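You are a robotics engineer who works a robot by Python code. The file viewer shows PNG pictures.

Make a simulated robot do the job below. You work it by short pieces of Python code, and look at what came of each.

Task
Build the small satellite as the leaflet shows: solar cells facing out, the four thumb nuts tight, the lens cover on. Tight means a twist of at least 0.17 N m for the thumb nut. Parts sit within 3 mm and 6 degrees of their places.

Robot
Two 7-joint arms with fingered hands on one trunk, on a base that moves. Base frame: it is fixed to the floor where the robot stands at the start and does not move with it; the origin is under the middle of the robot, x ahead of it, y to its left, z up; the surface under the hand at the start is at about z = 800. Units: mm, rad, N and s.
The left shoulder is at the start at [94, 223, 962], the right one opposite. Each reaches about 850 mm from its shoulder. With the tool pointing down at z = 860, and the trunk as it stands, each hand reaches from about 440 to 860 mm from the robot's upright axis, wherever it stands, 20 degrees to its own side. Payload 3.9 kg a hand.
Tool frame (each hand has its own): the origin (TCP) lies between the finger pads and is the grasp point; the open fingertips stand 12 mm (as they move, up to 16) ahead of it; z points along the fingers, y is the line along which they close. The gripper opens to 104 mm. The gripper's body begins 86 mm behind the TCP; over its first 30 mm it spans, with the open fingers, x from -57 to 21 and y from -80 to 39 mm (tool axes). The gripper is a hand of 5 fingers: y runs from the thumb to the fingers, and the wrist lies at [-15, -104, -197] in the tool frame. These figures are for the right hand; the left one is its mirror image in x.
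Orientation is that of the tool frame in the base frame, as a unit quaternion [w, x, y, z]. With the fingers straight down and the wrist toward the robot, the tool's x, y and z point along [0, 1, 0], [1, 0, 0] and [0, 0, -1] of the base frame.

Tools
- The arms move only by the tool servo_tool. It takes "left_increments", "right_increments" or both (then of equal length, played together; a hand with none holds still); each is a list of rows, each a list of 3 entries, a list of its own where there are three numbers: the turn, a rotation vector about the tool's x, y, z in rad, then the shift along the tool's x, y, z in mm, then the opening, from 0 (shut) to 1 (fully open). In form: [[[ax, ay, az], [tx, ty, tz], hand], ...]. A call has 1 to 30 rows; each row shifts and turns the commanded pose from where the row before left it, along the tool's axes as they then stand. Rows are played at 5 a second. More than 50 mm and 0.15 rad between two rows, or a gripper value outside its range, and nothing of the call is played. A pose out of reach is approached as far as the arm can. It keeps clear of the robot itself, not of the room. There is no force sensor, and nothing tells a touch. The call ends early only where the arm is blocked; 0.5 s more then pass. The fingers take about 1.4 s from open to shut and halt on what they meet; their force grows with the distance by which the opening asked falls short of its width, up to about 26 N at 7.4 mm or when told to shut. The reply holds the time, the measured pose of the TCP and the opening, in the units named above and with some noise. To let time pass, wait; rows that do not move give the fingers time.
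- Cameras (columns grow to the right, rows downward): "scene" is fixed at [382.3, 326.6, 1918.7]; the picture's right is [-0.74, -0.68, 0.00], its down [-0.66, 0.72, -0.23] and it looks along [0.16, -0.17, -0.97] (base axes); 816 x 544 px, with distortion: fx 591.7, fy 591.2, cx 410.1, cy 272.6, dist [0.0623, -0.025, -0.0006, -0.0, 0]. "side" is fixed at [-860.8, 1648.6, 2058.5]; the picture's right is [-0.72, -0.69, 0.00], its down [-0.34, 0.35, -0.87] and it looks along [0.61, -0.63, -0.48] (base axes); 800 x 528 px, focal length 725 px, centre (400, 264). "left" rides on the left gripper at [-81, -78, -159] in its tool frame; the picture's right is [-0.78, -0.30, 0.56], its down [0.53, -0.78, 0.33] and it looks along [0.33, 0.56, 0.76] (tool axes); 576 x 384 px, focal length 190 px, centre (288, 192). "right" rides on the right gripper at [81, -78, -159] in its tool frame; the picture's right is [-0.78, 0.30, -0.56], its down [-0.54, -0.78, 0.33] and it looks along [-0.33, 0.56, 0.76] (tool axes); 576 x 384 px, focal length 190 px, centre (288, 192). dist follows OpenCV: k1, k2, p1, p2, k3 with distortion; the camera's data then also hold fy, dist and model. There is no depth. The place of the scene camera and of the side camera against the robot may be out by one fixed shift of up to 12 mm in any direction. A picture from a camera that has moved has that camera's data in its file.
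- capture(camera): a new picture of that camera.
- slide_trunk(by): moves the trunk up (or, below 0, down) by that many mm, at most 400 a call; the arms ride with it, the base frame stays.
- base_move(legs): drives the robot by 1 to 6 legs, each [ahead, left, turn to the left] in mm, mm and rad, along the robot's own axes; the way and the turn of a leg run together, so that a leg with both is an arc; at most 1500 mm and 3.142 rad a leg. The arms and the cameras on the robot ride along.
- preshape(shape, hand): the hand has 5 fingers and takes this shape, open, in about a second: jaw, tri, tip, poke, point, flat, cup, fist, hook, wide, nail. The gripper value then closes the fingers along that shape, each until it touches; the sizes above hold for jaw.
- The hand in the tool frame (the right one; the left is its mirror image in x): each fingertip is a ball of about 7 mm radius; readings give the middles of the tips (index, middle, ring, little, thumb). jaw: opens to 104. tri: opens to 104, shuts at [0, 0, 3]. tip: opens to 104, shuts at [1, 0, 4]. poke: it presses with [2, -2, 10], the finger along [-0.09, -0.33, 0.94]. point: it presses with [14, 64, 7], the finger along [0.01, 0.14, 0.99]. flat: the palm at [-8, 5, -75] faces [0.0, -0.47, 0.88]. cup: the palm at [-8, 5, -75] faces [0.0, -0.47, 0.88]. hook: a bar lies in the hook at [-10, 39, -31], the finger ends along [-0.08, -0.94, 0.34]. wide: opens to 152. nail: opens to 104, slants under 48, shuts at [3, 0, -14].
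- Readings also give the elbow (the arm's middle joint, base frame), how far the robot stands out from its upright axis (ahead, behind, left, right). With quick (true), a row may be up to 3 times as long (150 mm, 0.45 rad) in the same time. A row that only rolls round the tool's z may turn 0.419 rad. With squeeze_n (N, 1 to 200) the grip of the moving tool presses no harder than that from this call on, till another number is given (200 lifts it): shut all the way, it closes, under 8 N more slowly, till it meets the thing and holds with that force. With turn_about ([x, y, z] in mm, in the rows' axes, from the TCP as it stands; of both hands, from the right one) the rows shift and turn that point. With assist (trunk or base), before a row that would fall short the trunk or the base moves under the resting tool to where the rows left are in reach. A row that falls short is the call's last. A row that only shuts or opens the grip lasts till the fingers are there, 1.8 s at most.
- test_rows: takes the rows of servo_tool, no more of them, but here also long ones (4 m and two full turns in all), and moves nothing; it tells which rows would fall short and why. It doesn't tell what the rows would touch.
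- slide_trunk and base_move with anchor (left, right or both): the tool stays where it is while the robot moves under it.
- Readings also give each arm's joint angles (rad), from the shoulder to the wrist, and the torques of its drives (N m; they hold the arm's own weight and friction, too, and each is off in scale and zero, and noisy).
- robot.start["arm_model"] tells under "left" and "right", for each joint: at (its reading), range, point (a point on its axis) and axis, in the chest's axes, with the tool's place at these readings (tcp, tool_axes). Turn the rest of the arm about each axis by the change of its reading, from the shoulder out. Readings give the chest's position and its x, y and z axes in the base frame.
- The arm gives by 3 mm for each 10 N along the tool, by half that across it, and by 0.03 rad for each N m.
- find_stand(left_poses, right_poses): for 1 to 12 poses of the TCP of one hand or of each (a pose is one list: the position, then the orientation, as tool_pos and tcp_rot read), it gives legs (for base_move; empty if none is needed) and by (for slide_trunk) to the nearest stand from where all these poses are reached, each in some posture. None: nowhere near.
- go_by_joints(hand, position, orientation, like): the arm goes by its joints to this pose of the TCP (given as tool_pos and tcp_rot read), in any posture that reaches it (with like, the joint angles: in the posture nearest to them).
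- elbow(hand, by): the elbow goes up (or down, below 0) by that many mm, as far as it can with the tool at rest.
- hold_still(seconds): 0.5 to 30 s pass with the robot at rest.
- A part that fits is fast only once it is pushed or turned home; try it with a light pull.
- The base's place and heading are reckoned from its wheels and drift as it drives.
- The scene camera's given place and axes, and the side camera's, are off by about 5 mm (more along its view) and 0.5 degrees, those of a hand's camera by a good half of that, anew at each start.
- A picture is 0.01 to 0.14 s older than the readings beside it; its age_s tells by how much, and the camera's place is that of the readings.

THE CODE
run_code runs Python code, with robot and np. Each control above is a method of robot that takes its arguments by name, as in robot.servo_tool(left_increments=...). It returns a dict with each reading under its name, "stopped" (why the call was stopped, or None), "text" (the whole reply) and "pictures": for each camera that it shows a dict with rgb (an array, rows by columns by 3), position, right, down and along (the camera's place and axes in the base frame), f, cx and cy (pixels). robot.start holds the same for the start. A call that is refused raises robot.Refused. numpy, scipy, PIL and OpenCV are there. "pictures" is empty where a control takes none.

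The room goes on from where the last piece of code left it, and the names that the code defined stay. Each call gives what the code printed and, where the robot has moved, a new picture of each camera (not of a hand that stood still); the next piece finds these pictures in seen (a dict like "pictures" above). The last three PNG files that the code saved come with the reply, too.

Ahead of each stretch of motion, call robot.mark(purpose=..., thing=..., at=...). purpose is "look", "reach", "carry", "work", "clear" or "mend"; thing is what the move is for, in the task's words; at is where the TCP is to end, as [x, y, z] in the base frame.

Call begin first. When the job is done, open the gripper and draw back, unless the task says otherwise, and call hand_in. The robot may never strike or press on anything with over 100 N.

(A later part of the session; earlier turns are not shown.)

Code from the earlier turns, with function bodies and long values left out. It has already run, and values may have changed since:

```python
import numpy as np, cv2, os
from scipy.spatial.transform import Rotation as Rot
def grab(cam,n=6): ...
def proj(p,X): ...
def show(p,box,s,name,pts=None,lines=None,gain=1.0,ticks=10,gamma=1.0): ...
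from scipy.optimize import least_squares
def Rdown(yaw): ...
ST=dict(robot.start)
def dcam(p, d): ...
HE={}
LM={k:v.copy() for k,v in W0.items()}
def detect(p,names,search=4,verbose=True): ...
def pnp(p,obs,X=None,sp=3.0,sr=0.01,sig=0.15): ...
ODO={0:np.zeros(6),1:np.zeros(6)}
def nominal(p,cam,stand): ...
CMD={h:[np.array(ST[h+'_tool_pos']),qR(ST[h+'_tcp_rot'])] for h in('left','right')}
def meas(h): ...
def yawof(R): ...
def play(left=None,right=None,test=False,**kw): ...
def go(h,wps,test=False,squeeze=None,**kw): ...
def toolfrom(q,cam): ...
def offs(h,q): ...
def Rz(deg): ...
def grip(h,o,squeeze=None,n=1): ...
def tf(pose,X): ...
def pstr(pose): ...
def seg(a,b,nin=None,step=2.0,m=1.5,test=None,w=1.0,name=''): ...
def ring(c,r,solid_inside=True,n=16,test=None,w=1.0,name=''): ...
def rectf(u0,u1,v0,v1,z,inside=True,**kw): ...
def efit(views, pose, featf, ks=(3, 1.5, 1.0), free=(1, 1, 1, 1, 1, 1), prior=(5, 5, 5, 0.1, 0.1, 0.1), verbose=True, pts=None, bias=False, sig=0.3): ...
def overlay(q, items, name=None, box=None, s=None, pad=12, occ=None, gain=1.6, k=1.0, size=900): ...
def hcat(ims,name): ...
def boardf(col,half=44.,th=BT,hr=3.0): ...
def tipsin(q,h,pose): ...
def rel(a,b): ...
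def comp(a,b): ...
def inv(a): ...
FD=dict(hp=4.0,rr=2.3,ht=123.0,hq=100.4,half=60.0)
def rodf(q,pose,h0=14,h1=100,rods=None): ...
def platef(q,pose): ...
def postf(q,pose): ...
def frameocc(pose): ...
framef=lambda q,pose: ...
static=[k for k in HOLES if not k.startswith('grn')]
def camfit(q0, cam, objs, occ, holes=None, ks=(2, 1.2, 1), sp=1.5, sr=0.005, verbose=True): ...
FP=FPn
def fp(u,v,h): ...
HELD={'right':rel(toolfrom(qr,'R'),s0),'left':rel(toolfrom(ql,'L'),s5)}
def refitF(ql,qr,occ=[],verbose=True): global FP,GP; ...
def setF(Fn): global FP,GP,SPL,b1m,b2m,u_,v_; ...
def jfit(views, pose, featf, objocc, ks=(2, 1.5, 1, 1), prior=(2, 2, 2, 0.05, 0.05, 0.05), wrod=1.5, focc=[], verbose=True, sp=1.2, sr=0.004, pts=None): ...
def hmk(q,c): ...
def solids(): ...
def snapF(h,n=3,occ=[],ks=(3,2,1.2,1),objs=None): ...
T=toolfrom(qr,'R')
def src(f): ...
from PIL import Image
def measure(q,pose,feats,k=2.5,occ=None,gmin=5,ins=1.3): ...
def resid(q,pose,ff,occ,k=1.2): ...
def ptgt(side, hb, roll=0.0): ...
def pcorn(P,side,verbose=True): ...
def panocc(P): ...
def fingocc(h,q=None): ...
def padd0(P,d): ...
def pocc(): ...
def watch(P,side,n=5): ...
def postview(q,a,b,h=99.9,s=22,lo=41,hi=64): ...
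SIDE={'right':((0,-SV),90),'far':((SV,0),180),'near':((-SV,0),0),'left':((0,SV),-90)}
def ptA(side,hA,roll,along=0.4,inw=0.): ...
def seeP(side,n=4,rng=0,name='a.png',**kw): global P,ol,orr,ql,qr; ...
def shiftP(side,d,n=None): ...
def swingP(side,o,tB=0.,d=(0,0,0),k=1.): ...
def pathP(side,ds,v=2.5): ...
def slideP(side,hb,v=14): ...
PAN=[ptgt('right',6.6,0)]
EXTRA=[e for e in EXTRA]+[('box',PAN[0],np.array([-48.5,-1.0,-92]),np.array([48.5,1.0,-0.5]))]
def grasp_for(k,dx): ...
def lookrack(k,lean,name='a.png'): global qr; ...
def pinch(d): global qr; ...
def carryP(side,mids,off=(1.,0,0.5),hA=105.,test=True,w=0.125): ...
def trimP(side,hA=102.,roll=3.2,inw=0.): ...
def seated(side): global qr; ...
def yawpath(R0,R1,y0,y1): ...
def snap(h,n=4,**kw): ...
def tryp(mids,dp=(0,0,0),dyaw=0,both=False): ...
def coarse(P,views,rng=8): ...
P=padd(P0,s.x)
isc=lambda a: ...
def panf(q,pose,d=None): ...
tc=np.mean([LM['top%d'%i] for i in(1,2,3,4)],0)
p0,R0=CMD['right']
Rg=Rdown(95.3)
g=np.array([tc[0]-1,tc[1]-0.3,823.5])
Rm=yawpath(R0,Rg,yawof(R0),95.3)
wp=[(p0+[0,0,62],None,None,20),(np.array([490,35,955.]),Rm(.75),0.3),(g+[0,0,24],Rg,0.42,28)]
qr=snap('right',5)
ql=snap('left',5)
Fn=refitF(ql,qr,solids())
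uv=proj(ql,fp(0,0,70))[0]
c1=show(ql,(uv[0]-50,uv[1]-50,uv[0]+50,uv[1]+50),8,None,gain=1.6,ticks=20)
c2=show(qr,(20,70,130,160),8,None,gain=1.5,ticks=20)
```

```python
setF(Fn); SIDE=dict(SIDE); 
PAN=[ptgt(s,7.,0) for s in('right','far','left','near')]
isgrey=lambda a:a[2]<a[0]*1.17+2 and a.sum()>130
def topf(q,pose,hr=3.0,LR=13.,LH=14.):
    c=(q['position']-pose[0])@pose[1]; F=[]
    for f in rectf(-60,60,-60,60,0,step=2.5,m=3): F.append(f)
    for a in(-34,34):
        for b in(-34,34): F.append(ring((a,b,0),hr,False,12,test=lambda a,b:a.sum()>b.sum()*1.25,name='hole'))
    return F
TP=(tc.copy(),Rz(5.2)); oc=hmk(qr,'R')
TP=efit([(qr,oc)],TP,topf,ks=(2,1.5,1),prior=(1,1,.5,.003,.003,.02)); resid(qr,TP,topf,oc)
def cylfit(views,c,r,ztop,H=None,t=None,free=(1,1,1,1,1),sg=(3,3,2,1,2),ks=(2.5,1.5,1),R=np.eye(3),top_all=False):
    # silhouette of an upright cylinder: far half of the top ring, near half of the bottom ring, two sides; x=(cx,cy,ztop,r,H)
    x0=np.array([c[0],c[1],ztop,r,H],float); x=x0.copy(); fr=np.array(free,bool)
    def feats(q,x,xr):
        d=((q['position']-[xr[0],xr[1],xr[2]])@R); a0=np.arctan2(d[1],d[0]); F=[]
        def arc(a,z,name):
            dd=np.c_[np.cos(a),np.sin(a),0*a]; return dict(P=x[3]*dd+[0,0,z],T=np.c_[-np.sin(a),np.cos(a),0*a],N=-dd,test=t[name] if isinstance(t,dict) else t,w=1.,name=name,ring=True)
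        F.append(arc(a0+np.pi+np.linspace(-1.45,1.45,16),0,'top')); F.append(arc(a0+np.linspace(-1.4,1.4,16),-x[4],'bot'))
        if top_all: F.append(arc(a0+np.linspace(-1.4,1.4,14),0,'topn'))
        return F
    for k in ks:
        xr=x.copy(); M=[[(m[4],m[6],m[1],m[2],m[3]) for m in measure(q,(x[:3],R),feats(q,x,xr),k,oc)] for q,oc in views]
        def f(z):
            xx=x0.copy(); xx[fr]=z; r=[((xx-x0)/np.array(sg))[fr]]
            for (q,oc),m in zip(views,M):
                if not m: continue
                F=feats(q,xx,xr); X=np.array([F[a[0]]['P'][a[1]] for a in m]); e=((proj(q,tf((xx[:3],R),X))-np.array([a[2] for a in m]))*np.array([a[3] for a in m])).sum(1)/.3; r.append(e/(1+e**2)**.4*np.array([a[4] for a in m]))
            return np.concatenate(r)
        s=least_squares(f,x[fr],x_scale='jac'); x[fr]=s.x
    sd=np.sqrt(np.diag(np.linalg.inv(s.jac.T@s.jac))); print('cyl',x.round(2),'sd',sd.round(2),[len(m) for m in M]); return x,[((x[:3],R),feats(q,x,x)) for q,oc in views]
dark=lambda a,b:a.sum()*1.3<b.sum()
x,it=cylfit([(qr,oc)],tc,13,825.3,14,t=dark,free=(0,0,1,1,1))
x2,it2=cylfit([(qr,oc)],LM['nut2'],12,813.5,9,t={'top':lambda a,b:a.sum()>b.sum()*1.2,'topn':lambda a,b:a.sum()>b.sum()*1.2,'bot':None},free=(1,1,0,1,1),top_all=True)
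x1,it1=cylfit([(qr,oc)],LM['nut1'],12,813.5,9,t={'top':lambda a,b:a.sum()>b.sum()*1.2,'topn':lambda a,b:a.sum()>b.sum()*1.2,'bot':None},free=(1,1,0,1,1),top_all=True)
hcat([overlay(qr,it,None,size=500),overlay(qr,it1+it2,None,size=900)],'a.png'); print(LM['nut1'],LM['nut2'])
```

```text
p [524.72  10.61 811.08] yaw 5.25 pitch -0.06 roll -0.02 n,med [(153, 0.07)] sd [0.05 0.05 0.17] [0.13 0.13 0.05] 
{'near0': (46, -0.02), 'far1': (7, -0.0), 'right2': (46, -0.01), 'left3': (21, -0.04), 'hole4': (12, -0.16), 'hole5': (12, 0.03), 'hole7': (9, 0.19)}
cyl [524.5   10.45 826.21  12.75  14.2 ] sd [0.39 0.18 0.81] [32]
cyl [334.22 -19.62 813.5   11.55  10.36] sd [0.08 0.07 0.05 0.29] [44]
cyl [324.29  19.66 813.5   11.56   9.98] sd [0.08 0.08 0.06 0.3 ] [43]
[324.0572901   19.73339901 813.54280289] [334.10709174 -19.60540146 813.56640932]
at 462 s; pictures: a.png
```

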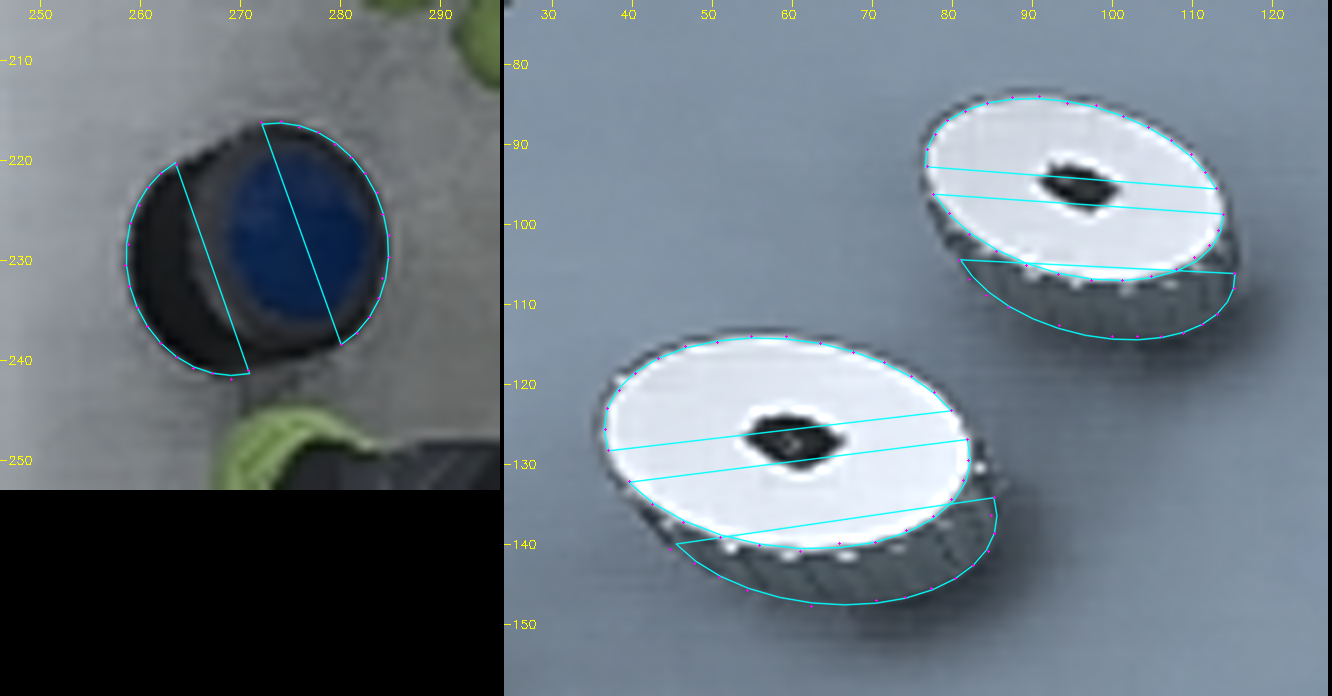

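```python
p0,R0=CMD['right']; g=p0+(np.array([524.8,9.7,823.8])-toolfrom(qr,'R')[0])
robot.mark(purpose='reach',thing='top plate',at=[float(x) for x in g])
go('right',[(g+[0,0,12],None,None,14),(g,None,None,9)],blend=5)
grip('right',0.0,squeeze=14)
static=[k for k in static if not k.startswith('top')] if isinstance(static,list) else static; print(static)
qr=snap('right',5); offs('right',qr); oc=hmk(qr,'R')
TP1=efit([(qr,oc)],TP,topf,ks=(4,2.5,1.5,1),prior=(3,3,2,.02,.02,.05)); qr['st']=dict(ST); print(tipsin(qr,'right',TP1)[[0,1,4]])
overlay(qr,[(TP1,topf(qr,TP1))],'a.png',occ=oc,pad=10); HELD['right']=rel(toolfrom(qr,'R'),TP1)
```

```text
t 463.4 right pos [522.2   9.9 825.1] yaw 95.2 err [ 1.1 -0.1  0.6] rot [ 4. -2. -2.] grip 43.4 q [ 1.46  0.67 -1.88  1.37  2.22 -0.87 -1.31]
t 464.2 right pos [523.6  10.1 825.9] yaw 95.2 err [2.5 0.1 1.4] rot [-2. -4. -2.] grip 29.8 q [ 1.47  0.67 -1.88  1.37  2.22 -0.87 -1.31]
[[9.1, 20.0, 4.3], [-9.7, 19.7, 3.9], [-24.7, -7.2, -55.1], [-37.5, -8.0, -61.8], [0.1, -25.7, 2.7]]
['nut1', 'nut2', 'nut3', 'nut4']
snap right 2 0.03 [-0.1  0.6 -1.3] [ 0.2 -1.4 -0.3]
right seen [523.4   9.4 825.5] yaw 95.15 minus cmd [ 2.3 -0.5  1. ] [ 1.7 -1.3 -2.7]
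p [524.51  10.76 810.94] yaw 5.27 pitch 0.02 roll -0.04 n,med [(148, 0.08)] sd [0.07 0.07 0.2 ] [0.21 0.21 0.05] 
[[-10.3  18.8  10.3]
 [  8.5  18.5  10.7]
 [ -1.4 -26.9  11.8]]
at 464 s; pictures: scene, right, side, a.png
```

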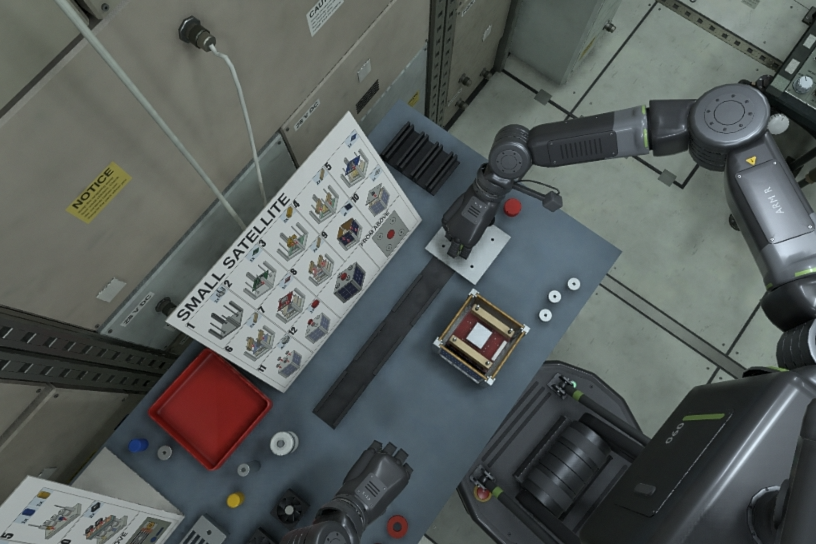

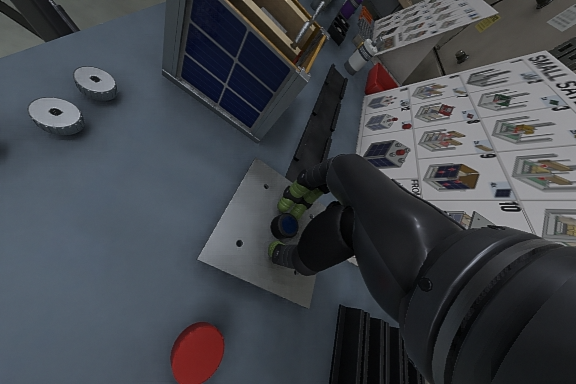

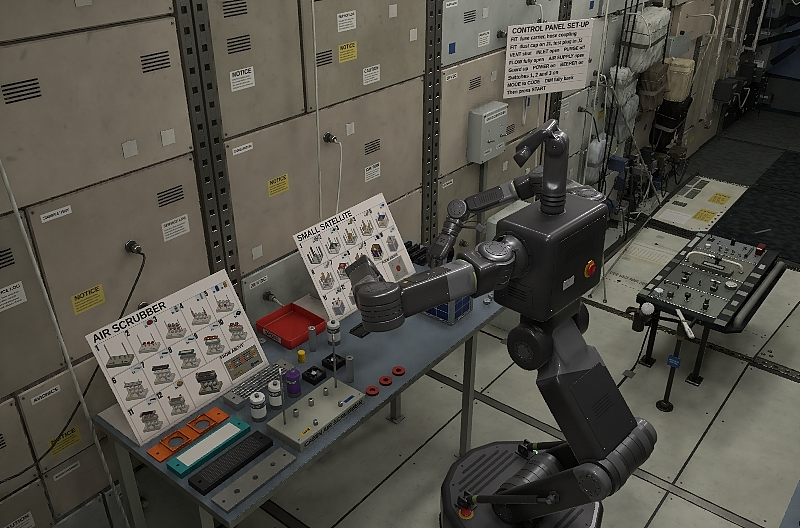

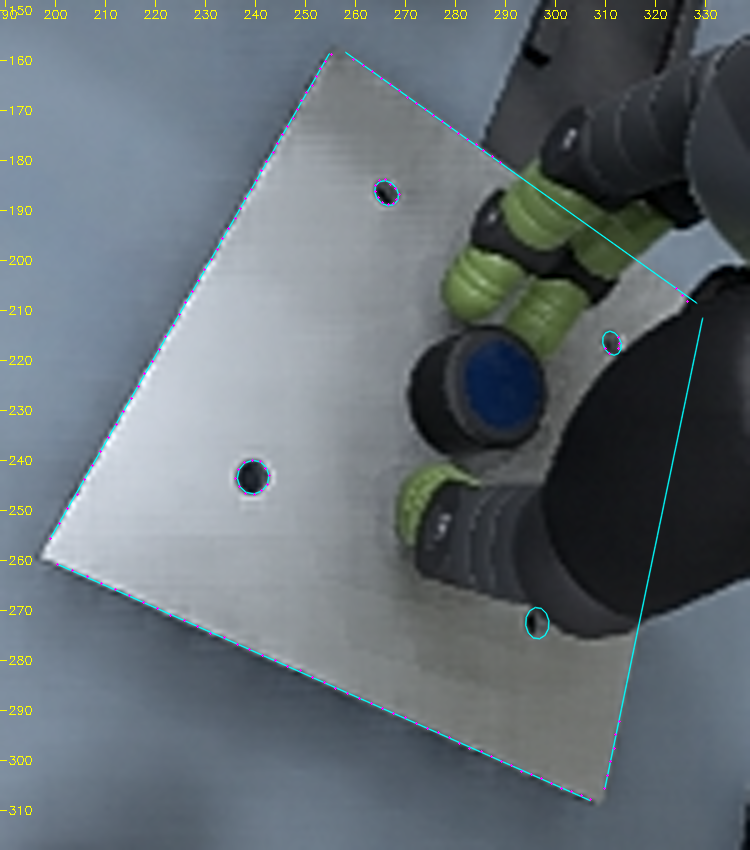

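```python
p0,R0=CMD['right']; g=p0+[0.8,0.3,1.8]
play(right=[(g,R0,0.)]*4); print(ST['right_fingertips'])
qr=snap('right',5); offs('right',qr); oc=hmk(qr,'R')
TP1=efit([(qr,oc)],TP1,topf,ks=(4,2.5,1.5,1),prior=(3,3,2,.02,.02,.05)); qr['st']=dict(ST); print(tipsin(qr,'right',TP1)[[0,1,4]])
overlay(qr,[(TP1,topf(qr,TP1))],'a.png',occ=oc,pad=10); HELD['right']=rel(toolfrom(qr,'R'),TP1)
```

```text
t 465.6 right pos [524.   10.3 825.8] yaw 95.0 err [ 2.1  0.  -0.5] rot [ 6.  0. -4.] grip 17.5 q [ 1.46  0.67 -1.87  1.37  2.23 -0.87 -1.31]
[[8.7, 13.9, 4.6], [-8.3, 16.3, 3.9], [-25.1, -7.3, -62.0], [-36.1, -7.4, -67.8], [0.2, -18.8, 3.4]]
snap right 2 0.03 [0.6 0.8 0.4] [ 0.9  1.6 -1.6]
right seen [523.6   9.6 825.7] yaw 95.16 minus cmd [ 1.7 -0.7 -0.6] [ 5.3 -2.2 -2.4]
p [524.64  10.5  811.22] yaw 5.37 pitch -0.17 roll 0.07 n,med [(147, 0.1)] sd [0.07 0.07 0.21] [0.21 0.22 0.06] 
[[ -9.7  13.1   9.9]
 [  7.3  15.5  10.6]
 [ -1.4 -19.6  11. ]]
at 466 s; pictures: scene, right, side, a.png
```

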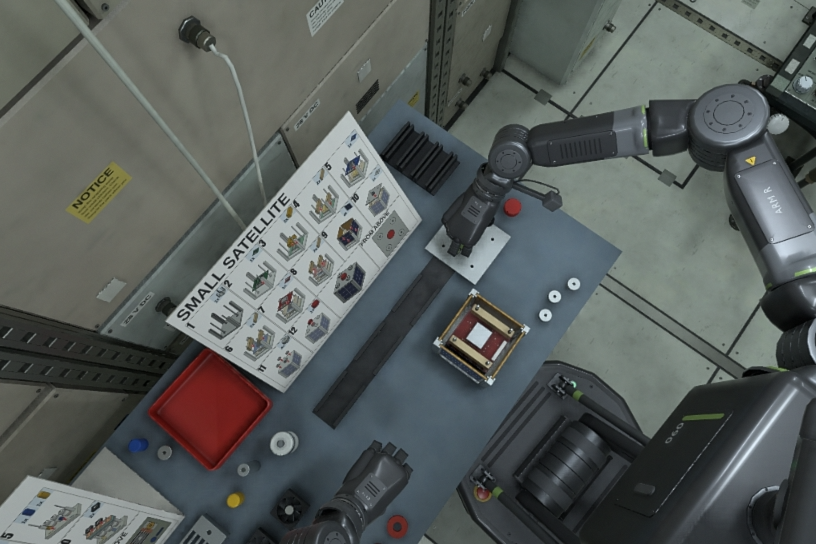

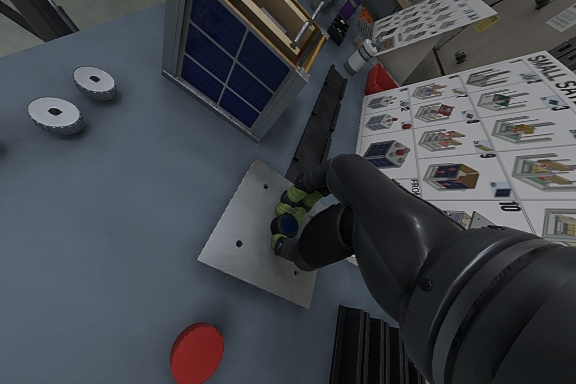

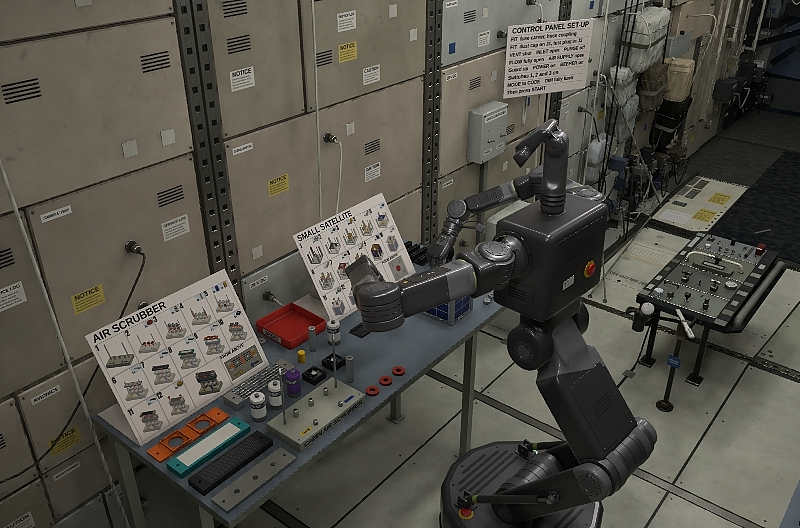

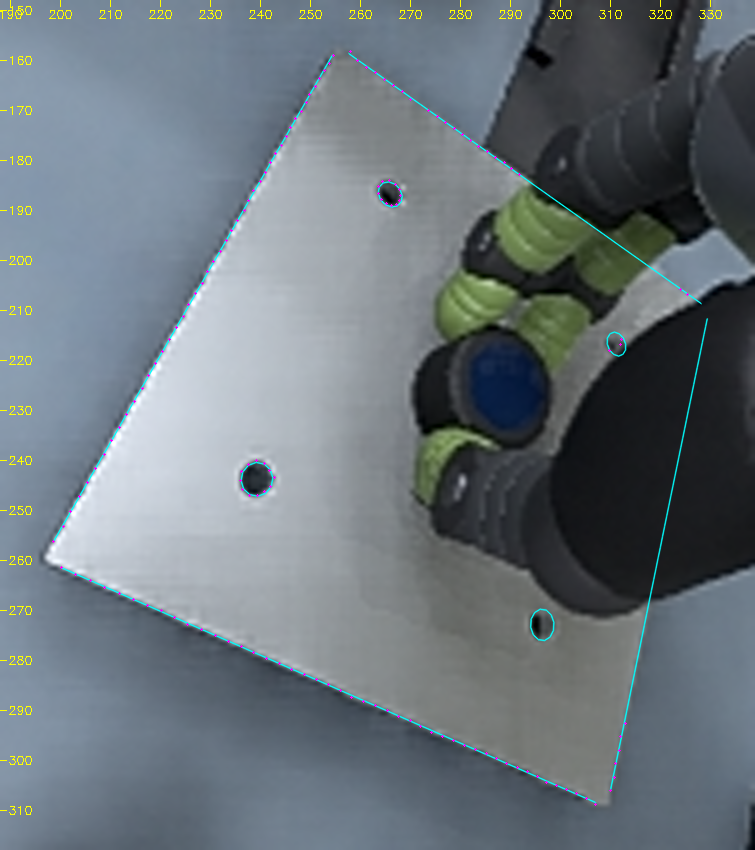

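```python
p0,R0=CMD['right']
robot.mark(purpose='carry',thing='top plate',at=[float(x) for x in fp(0,0,120)])
go('right',[(p0+[0,0,22],None,None,7)]); print(ST['right_fingertips'])
qr=snap('right',5); offs('right',qr); oc=hmk(qr,'R'); TP0=comp(toolfrom(qr,'R'),HELD['right'])
TP1=efit([(qr,oc)],TP0,topf,ks=(5,3,1.5,1),prior=(2,2,2,.05,.05,.05)); qr['st']=dict(ST); print(tipsin(qr,'right',TP1)[[0,1,4]])
overlay(qr,[(TP1,topf(qr,TP1))],'a.png',occ=oc,pad=10); HELD['right']=rel(toolfrom(qr,'R'),TP1)
```

```text
t 467.2 right pos [523.7   9.9 847.2] yaw 95.0 err [ 1.8 -0.4 -1.1] rot [ 6.  0. -4.] grip 17.0 q [ 1.5   0.69 -1.86  1.4   2.22 -0.9  -1.27]
[[9.3, 12.8, 3.1], [-8.3, 16.3, 3.9], [-25.4, -3.9, -66.3], [-37.1, -5.8, -71.3], [-1.0, -19.0, 2.7]]
snap right 2 0.05 [ 0.4  0.2 -1. ] [ 0.4 -0.3  1. ]
right seen [524.1   9.4 847.8] yaw 95.17 minus cmd [ 2.2 -0.9 -0.4] [ 6.3 -0.9 -2.2]
p [525.54  10.28 833.2 ] yaw 7.18 pitch -0.04 roll 0.03 n,med [(148, 0.1)] sd [0.07 0.07 0.19] [0.2  0.19 0.06] 
[[-10.4  12.4  11.6]
 [  7.3  15.3  10.8]
 [ -1.2 -19.7  11.8]]
at 467 s; pictures: scene, right, side, a.png
```

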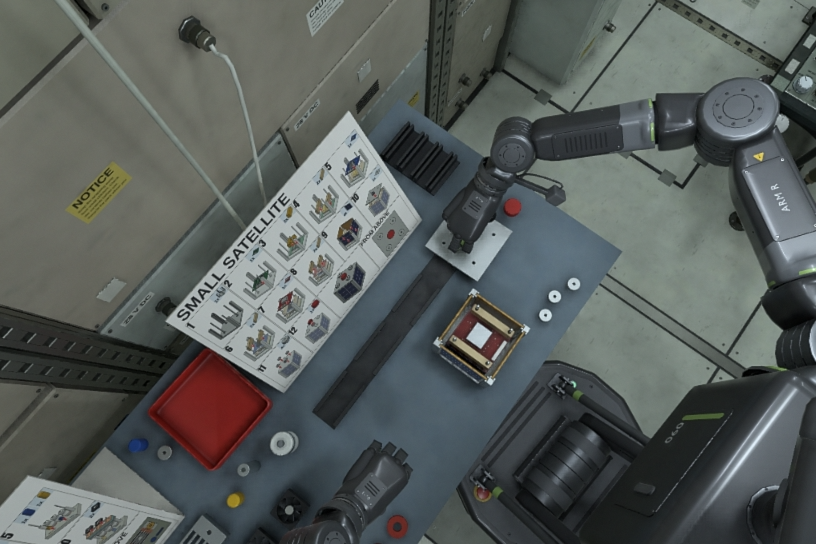

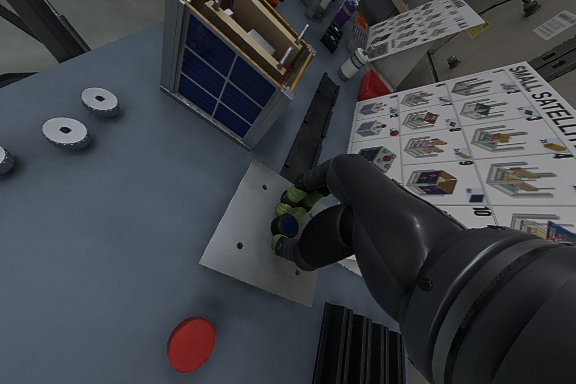

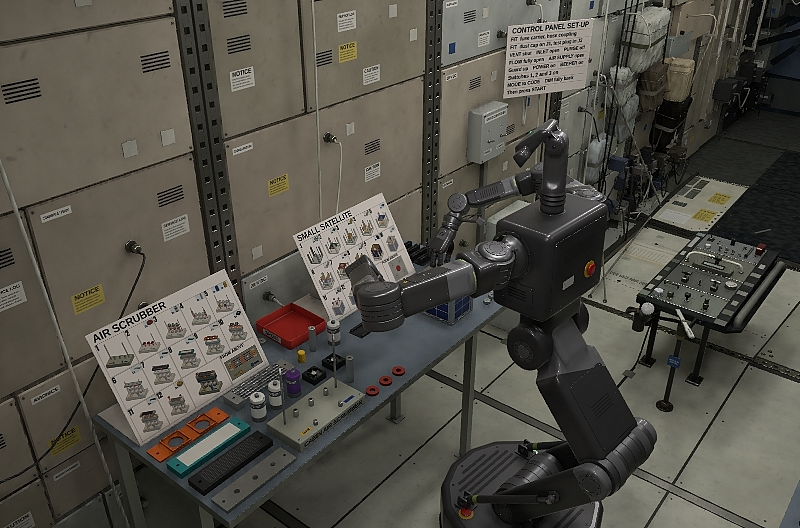

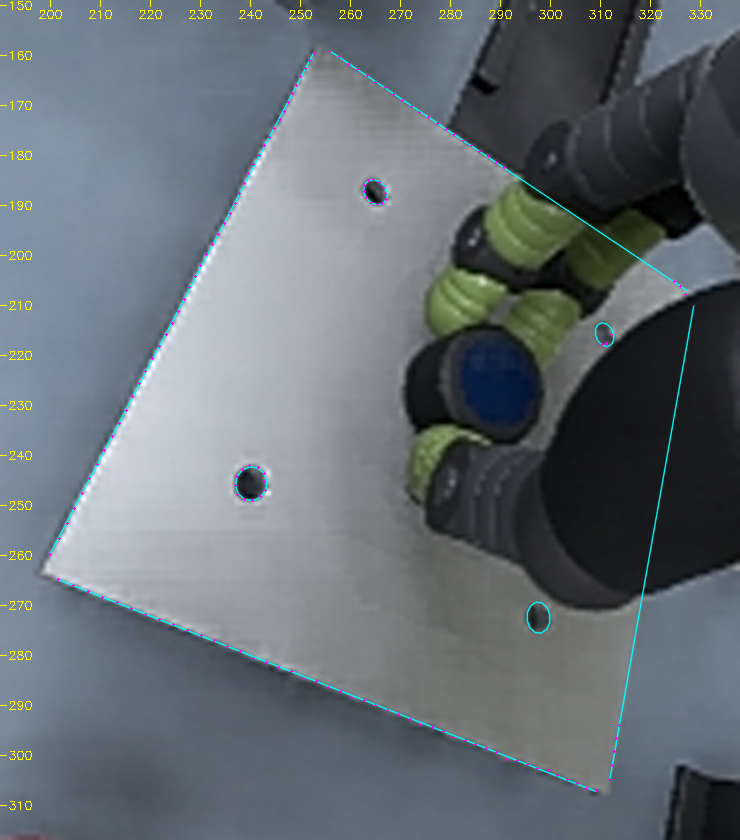

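```python
def platetgt(hb,tilt=0.,lead=(-1,-1)):
    # plate pose with the underside at the leading hole hb above the table, tilted about the diagonal
    ax=np.array([-lead[1],lead[0],0.])/2**.5; R=FP[1]@Rot.from_rotvec(np.radians(tilt)*ax).as_matrix()
    hl=np.array([34.*lead[0],34.*lead[1],-5.]); return (fp(hl[0],hl[1],hb)-R@hl,R)
def holesT(T,verbose=True):
    o={}
    for nm,(a,b) in dict(NR=(-34,-34),NL=(-34,34),FR=(34,-34),FL=(34,34)).items():
        o[nm]=(tf(T,np.array([[a,b,-5.]]))[0]-fp(a,b,FD['ht']))@FP[1]
    if verbose: print(' holes minus rod tips',{k:v.round(2).tolist() for k,v in o.items()})
    return o
holesT(platetgt(128,2.5))
pT,RT=comp(platetgt(127.5,2.5),inv(HELD['right'])); pT=pT-[1.5,0,0]; p0,R0=CMD['right']
wp=[(np.array([p0[0],p0[1],965.]),None,None,24),(np.array([pT[0]+8,pT[1]-8,968.]),RT,None,28),(pT,RT,None,9)]
robot.mark(purpose='carry',thing='top plate',at=[float(x) for x in pT])
go('right',wp,blend=[28,12]); print(ST['right_fingertips'])
qr=snap('right',5); offs('right',qr); ql=snap('left',5); oc=hmk(qr,'R'); TP0=comp(toolfrom(qr,'R'),HELD['right'])
TP1=efit([(qr,oc)],TP0,topf,ks=(5,3,1.5,1),prior=(2,2,2,.05,.05,.05)); holesT(TP1)
hcat([overlay(q,[(TP1,topf(q,TP1)),(FP,rodf(q,FP,100,122.8))],None,k=0,size=850,pad=45) for q in(ql,qr)],'a.png')
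```

```text
holes minus rod tips {'NR': [-0.0, -0.0, 5.2], 'NL': [-0.03, -0.03, 7.3], 'FR': [-0.03, -0.03, 7.3], 'FL': [-0.06, -0.06, 9.39]}
t 471.1 right pos [384.5 143.7 948.1] yaw 94.6 err [ 1.7  0.  -0.9] rot [-1. -3.  1.] grip 16.2 q [ 1.88  0.59 -2.04  2.06  1.89 -0.53 -0.44]
[[8.8, 13.2, 3.9], [-8.8, 15.1, 3.5], [-25.4, -3.9, -66.3], [-37.1, -5.8, -71.3], [-1.0, -19.0, 2.7]]
snap right 2 0.02 [0.5 1.1 0.3] [-0.7  1.4 -3.6]
right seen [384.2 144.  947.3] yaw 94.72 minus cmd [ 1.4  0.3 -1.6] [-1.2 -4.6  3. ]
snap left 3 0.11 [0.3 0.4 0.1] [0.3 1.8 2. ]
p [386.67 145.17 932.27] yaw 6.06 pitch -1.77 roll 1.73 n,med [(141, 0.09)] sd [0.09 0.12 0.41] [0.3  0.27 0.07] 
 holes minus rod tips {'NR': [0.3, 0.28, 2.58], 'NL': [0.78, 0.25, 4.64], 'FR': [0.26, -0.26, 4.69], 'FL': [0.74, -0.29, 6.74]}
at 471 s; pictures: scene, right, side, a.png
```

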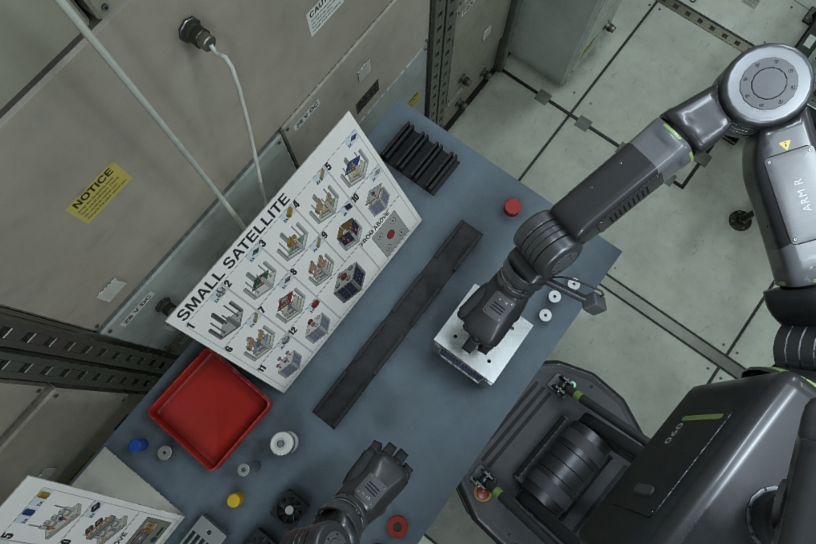

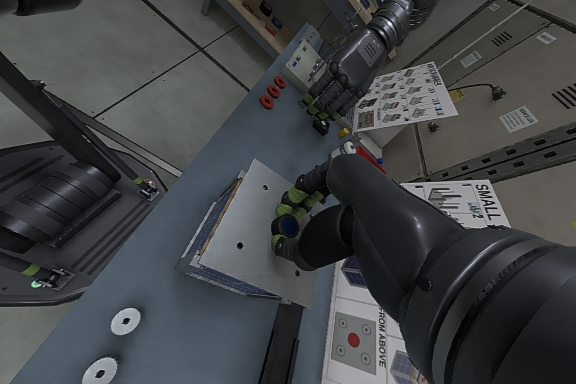

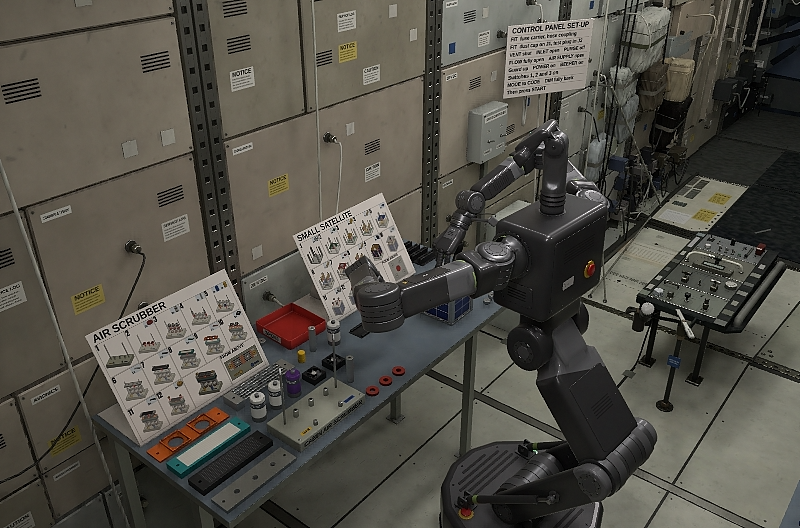

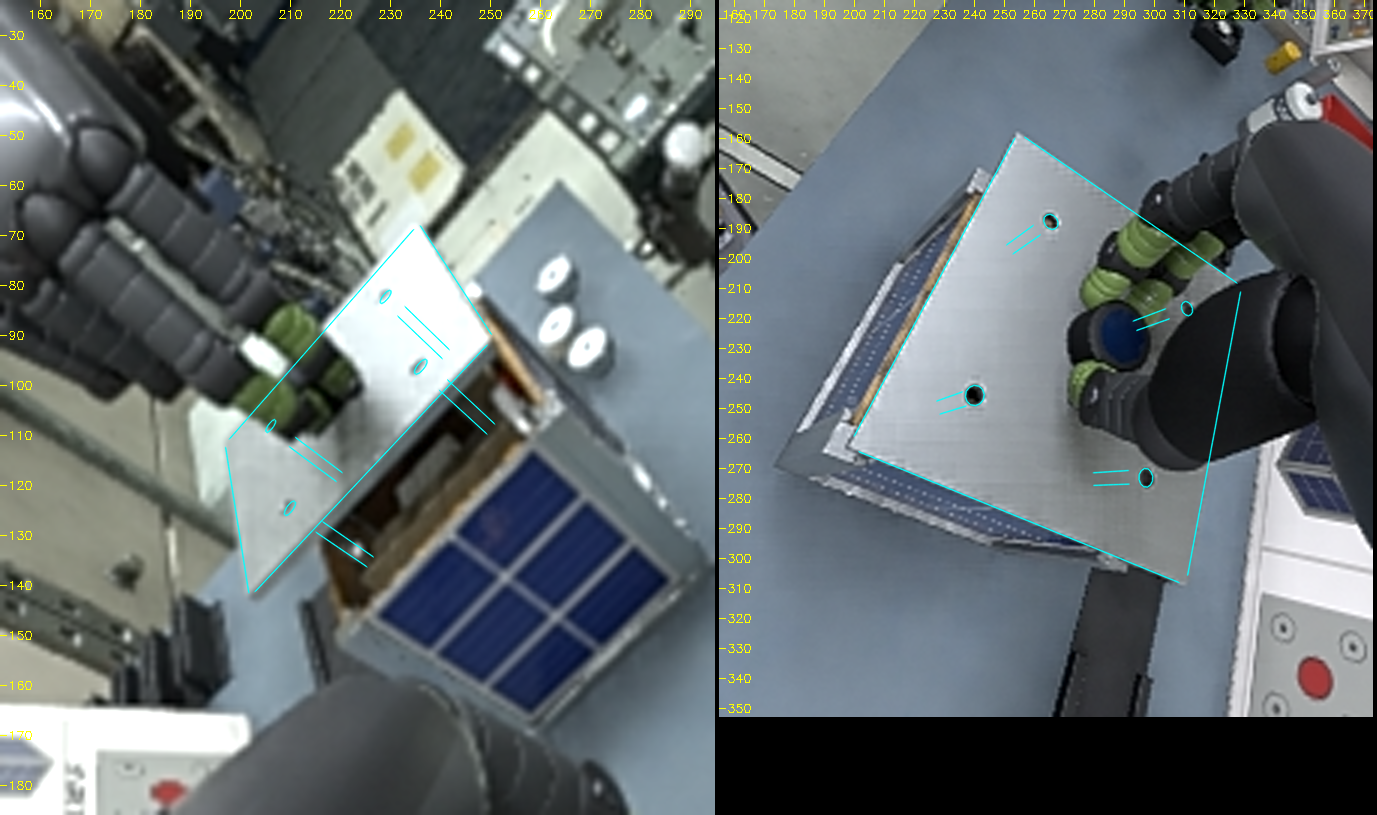

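```python
def bodyf(q,pose):
    c=(q['position']-pose[0])@pose[1]; H=60.; F=[]
    fac=(c[0]<-H,c[0]>H,c[1]<-H,c[1]>H)
    for f,fa in zip(rectf(-H,H,-H,H,0.,step=3,m=3,w=.6),fac):
        if fa: f['name']='foot'; f['noocc']=False; F.append(f)
    for a in(H,-H):
        for b in(H,-H):
            fa=np.sign(a)*(c[0]-a)>0; fb=np.sign(b)*(c[1]-b)>0
            if fa!=fb: F.append(seg((a,b,2),(a,b,98),(0,-np.sign(b),0) if fa else(-np.sign(a),0,0),step=3,m=3,name='vert',w=.7))
    return F
_framef0=globals().get('_framef0',framef)
framef=lambda q,pose:platef(q,pose)+postf(q,pose)+bodyf(q,pose)
def topocc(T): return [('box',T,np.array([-60.5,-60.5,-5.2]),np.array([60.5,60.5,0.2]))]
def topf(q,pose,hr=3.0):
    c=(q['position']-pose[0])@pose[1]; F=rectf(-60,60,-60,60,0,step=2.5,m=3); steep=c[2]>0.6*np.linalg.norm(c)
    if not steep:
        for f in F: f['w']=.4
        for f,fa in zip(rectf(-60,60,-60,60,-5,step=2.5,m=3,w=.5),(c[0]<-60,c[0]>60,c[1]<-60,c[1]>60)):
            if fa: f['name']='under'; F.append(f)
    else:
        for a in(-34,34):
            for b in(-34,34): F.append(ring((a,b,0),hr,False,12,test=lambda a,b:a.sum()>b.sum()*1.25,name='hole'))
    return F
def seeT(n=5,name='a.png'):
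    global ql,qr,T
    oc=topocc(comp(meas('right'),HELD['right'])); ql=snapF('left',n,oc); qr=snapF('right',n,oc)
    T=efit([(qr,hmk(qr,'R'))],comp(toolfrom(qr,'R'),HELD['right']),topf,ks=(4,2.5,1.5,1),prior=(1,1,1,.05,.05,.05),verbose=False)
    T,(ql,qr)=jfit([(ql,hmk(ql,'L')+fingocc('right',qr),hmk(ql,'L')),(qr,hmk(qr,'R'),hmk(qr,'R'))],T,topf,topocc,focc=solids(),ks=(2,1.5,1,1)); offs('right',qr)
    Hn=rel(toolfrom(qr,'R'),T); d=rel(HELD['right'],Hn); print(' in-hand change',d[0].round(2),np.degrees(Rot.from_matrix(d[1]).as_rotvec()).round(2)); HELD['right']=Hn
    o=holesT(T); ims=[]
    for a,b in((-34,-34),(-34,34),(34,-34),(34,34)):
        uv=proj(qr,tf(T,np.array([[a,b,-2.]])))[0]; an=np.linspace(0,6.29,25); C=np.c_[np.cos(an),np.sin(an),0*an]
        L=[proj(qr,tf(T,C*3+[a,b,0])),(proj(qr,tf(T,C*3+[a,b,-5])),(0,255,0)),(proj(qr,tf(FP,C*2.3+[a,b,FD['ht']])),(255,0,255))]
        x0,y0=int(uv[0]-7),int(uv[1]-7); ims.append(np.vstack([show(qr,(x0,y0,x0+14,y0+14),22,None,gain=1.6,ticks=0,lines=l) for l in(None,L)]))
    Image.fromarray(np.hstack(ims)).save(name); return o
o=seeT()
oo=topocc(T)+frameocc(FP)+solids()
for q,c in((ql,'L'),(qr,'R')): resid(q,FP,framef,oo+hmk(q,c)); resid(q,T,topf,hmk(q,c)+(fingocc('right',qr) if c=='L' else []))
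hcat([overlay(q,[(FP,framef(q,FP))],None,k=1.2,occ=oo+hmk(q,c),size=850,pad=10) for q,c in((ql,'L'),(qr,'R'))],'b.png')
```

```text
camfit L edges 192 0.14 holes 3 moved [ 0.72 -1.01 -0.1 ]
left seen [346.1 422.3 912.6] yaw -90.29 minus cmd [ 1.1 -2.7 -2.4] [-0.2  1.5 -5.1]
camfit R edges 246 0.13 holes 0 moved [ 2.77 -1.01  0.42]
right seen [385.1 143.4 947.7] yaw 94.74 minus cmd [ 2.3 -0.2 -1.3] [-1.6 -0.1  3.5]
p [387.59 144.47 933.05] yaw 6.04 pitch -1.58 roll 1.55 [[(255, 0.18), (192, 0.14)], [(141, 0.1), (244, 0.13)]] sd [0.14 0.15 0.24] [0.18 0.17 0.09] cam [[-0.1, -0.2, 0.0], [0.3, 0.2, -0.1]] bias [-0.07 -0.01]
right seen [385.2 143.4 947.8] yaw 94.74 minus cmd [ 2.4 -0.3 -1.2] [-1.4  1.1  3.5]
 in-hand change [ 0.49 -0.4  -0.17] [-0.16  0.1  -0.65]
 holes minus rod tips {'NR': [1.1, -0.54, 3.58], 'NL': [1.6, -0.57, 5.42], 'FR': [1.07, -1.09, 5.46], 'FL': [1.57, -1.12, 7.3]}
{'near0': (23, 0.09), 'left3': (39, 0.03), 'post4': (7, 0.07), 'post5': (6, 0.07), 'post8': (8, 0.12), 'post9': (8, 0.01), 'post10': (8, 0.16), 'foot12': (37, -0.22), 'foot13': (23, -0.03), 'vert14': (2, -0.28), 'vert15': (31, -0.16)}
{'near0': (46, -0.1), 'far1': (46, -0.19), 'right2': (26, -0.0), 'left3': (46, 0.03), 'under4': (46, -0.57), 'under5': (46, -0.12)}
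{'near0': (43, 0.0), 'right2': (43, 0.01), 'post6': (1, 0.08), 'post7': (6, 0.41), 'post8': (8, -0.04), 'post9': (3, 0.07), 'post10': (8, -0.03), 'post11': (8, -0.06), 'foot12': (39, -0.48), 'foot13': (39, -0.42), 'vert14': (15, 0.11), 'vert15': (31, 0.02)}
{'near0': (46, -0.05), 'far1': (1, 0.58), 'right2': (46, -0.01), 'left3': (23, 0.01), 'hole4': (12, -0.03), 'hole5': (12, 0.05), 'hole7': (2, 0.06)}
at 471 s; pictures: a.png, b.png
```

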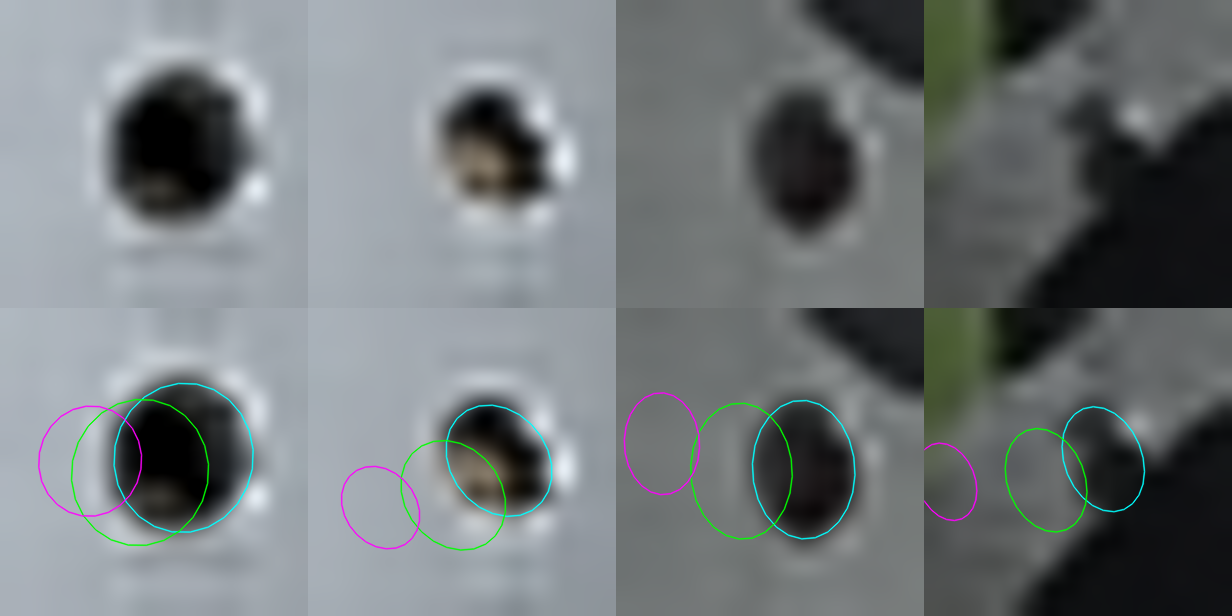

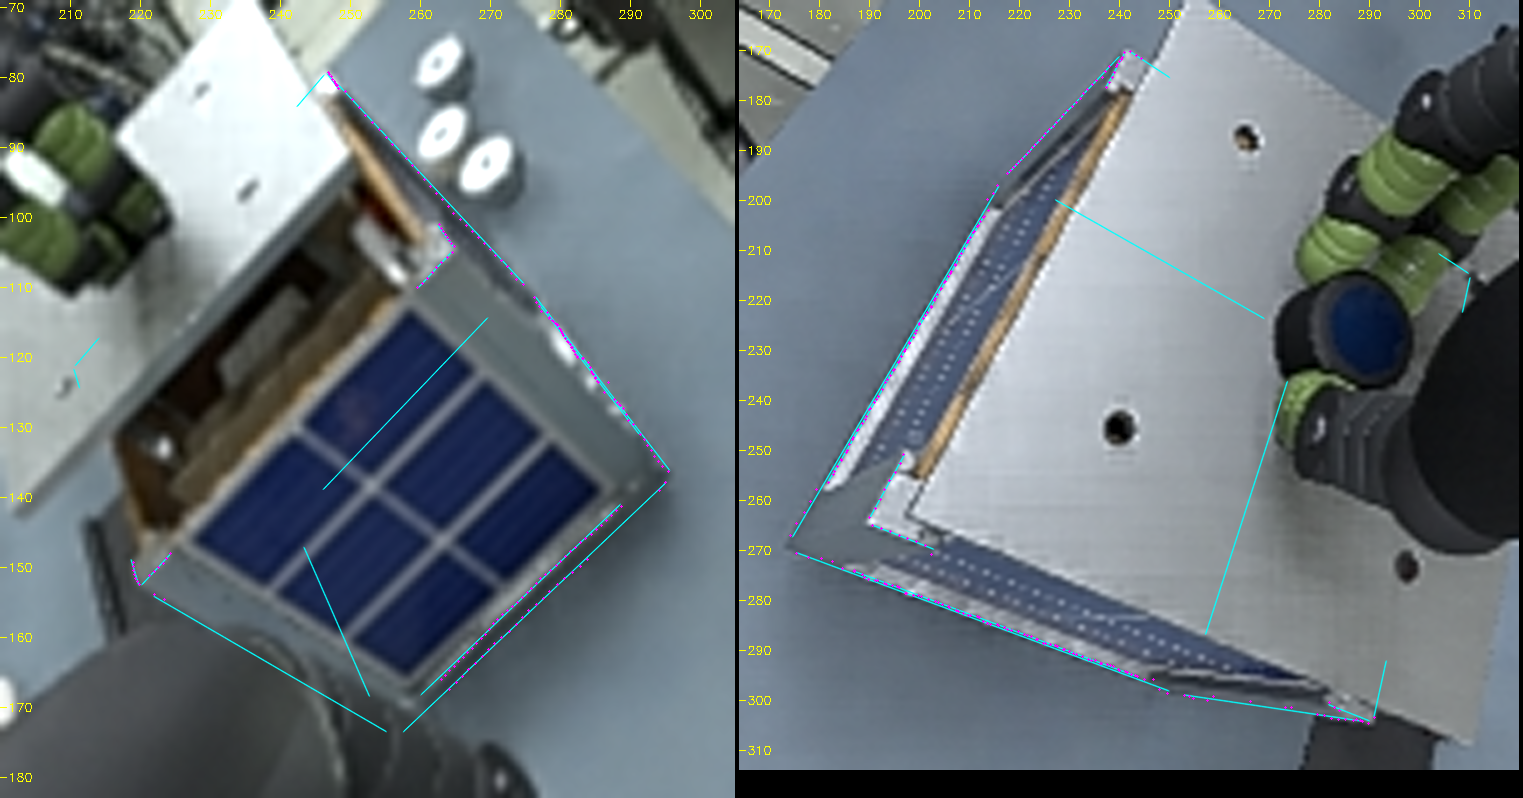

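```python
_bodyf0=bodyf
def bodyf(q,pose):
    c=(q['position']-pose[0])@pose[1]; F=_bodyf0(q,pose)
    return [f for f in F if not(f['name']=='foot' and abs((c-f['P'][0])@f['N'][0])<0.6*c[2])]
def snapF(h,n=3,occ=[],ks=(3,2,1.2,1),objs=None):
    c=h[0].upper(); p=grab(h,n); q=nominal(p,c,max(ODO)); q['st']=dict(ST)
    o=detect(q,static,4,False) if static else {}
    if len(o)>=2:
        q1,d,e=pnp(q,o,sp=1.0,sr=.003,sig=0.5); q1['st']=q['st']; q=q1
    q2=camfit(q,c,objs or [(FP,framef)],hmk(q,c)+frameocc(FP)+solids()+occ,ks=ks,sp=1.2,sr=.003); q2['st']=q['st']; offs(h,q2); return q2
TH=4.0
exec(src(topf).replace('60,-5,step','60,-TH,step')); exec(src(holesT).replace('-5.','-TH')); exec(src(platetgt).replace('-5.','-TH'))
o=seeT()
oo=topocc(T)+frameocc(FP)+solids()
for q,c in((ql,'L'),(qr,'R')): resid(q,FP,framef,oo+hmk(q,c)); resid(q,T,topf,hmk(q,c)+(fingocc('right',qr) if c=='L' else []))
S=dcam(grab('scene',8),HE['S']); uv=proj(S,T[0])[0]; show(S,(uv[0]-58,uv[1]-58,uv[0]+58,uv[1]+58),9,'b.png',gain=1.3,ticks=20);
```

```text
camfit L edges 153 0.13 holes 3 moved [ 1.04 -1.12  0.12]
left seen [346.2 422.3 912.6] yaw -90.31 minus cmd [ 1.2 -2.7 -2.4] [-0.1  1.  -5.4]
camfit R edges 168 0.11 holes 2 moved [ 1.34 -0.7  -1.25]
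right seen [385.1 143.5 946.3] yaw 94.61 minus cmd [ 2.4 -0.2 -2.7] [ 0.  -0.5  1.2]
p [387.66 144.25 932.62] yaw 5.86 pitch -1.67 roll 1.35 [[(257, 0.23), (154, 0.14)], [(141, 0.1), (169, 0.12)]] sd [0.16 0.15 0.24] [0.18 0.17 0.07] cam [[0.1, -0.3, 0.3], [0.6, 0.4, -0.4]] bias [-0.06 -0.03]
right seen [385.4 143.3 946.7] yaw 94.61 minus cmd [ 2.6 -0.3 -2.3] [1.4 1.7 1.2]
 in-hand change [-0.1  -0.15  0.65] [-0.37 -0.1  -0.04]
 holes minus rod tips {'NR': [1.02, -0.7, 4.22], 'NL': [1.74, -0.72, 5.82], 'FR': [0.98, -1.47, 6.2], 'FL': [1.71, -1.49, 7.79]}
{'near0': (23, 0.05), 'left3': (39, 0.02), 'post4': (7, 0.06), 'post5': (6, 0.08), 'post8': (8, 0.12), 'post9': (8, 0.05), 'post10': (8, 0.18), 'foot12': (22, -0.06), 'vert13': (2, -0.3), 'vert14': (31, -0.17)}
{'near0': (46, -0.1), 'far1': (46, -0.08), 'right2': (27, 0.04), 'left3': (46, -0.28), 'under4': (46, -0.49), 'under5': (46, 0.17)}
{'near0': (43, -0.02), 'right2': (43, -0.13), 'post6': (1, -0.57), 'post7': (6, 0.66), 'post8': (8, -0.15), 'post9': (4, -0.19), 'post10': (8, 0.13), 'post11': (8, -0.09), 'vert12': (17, 0.08), 'vert13': (31, -0.13)}
{'near0': (46, -0.07), 'far1': (1, 0.03), 'right2': (46, -0.04), 'left3': (23, 0.0), 'hole4': (12, -0.01), 'hole5': (12, 0.0), 'hole7': (2, 0.1)}
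at 471 s; pictures: a.png, b.png
```

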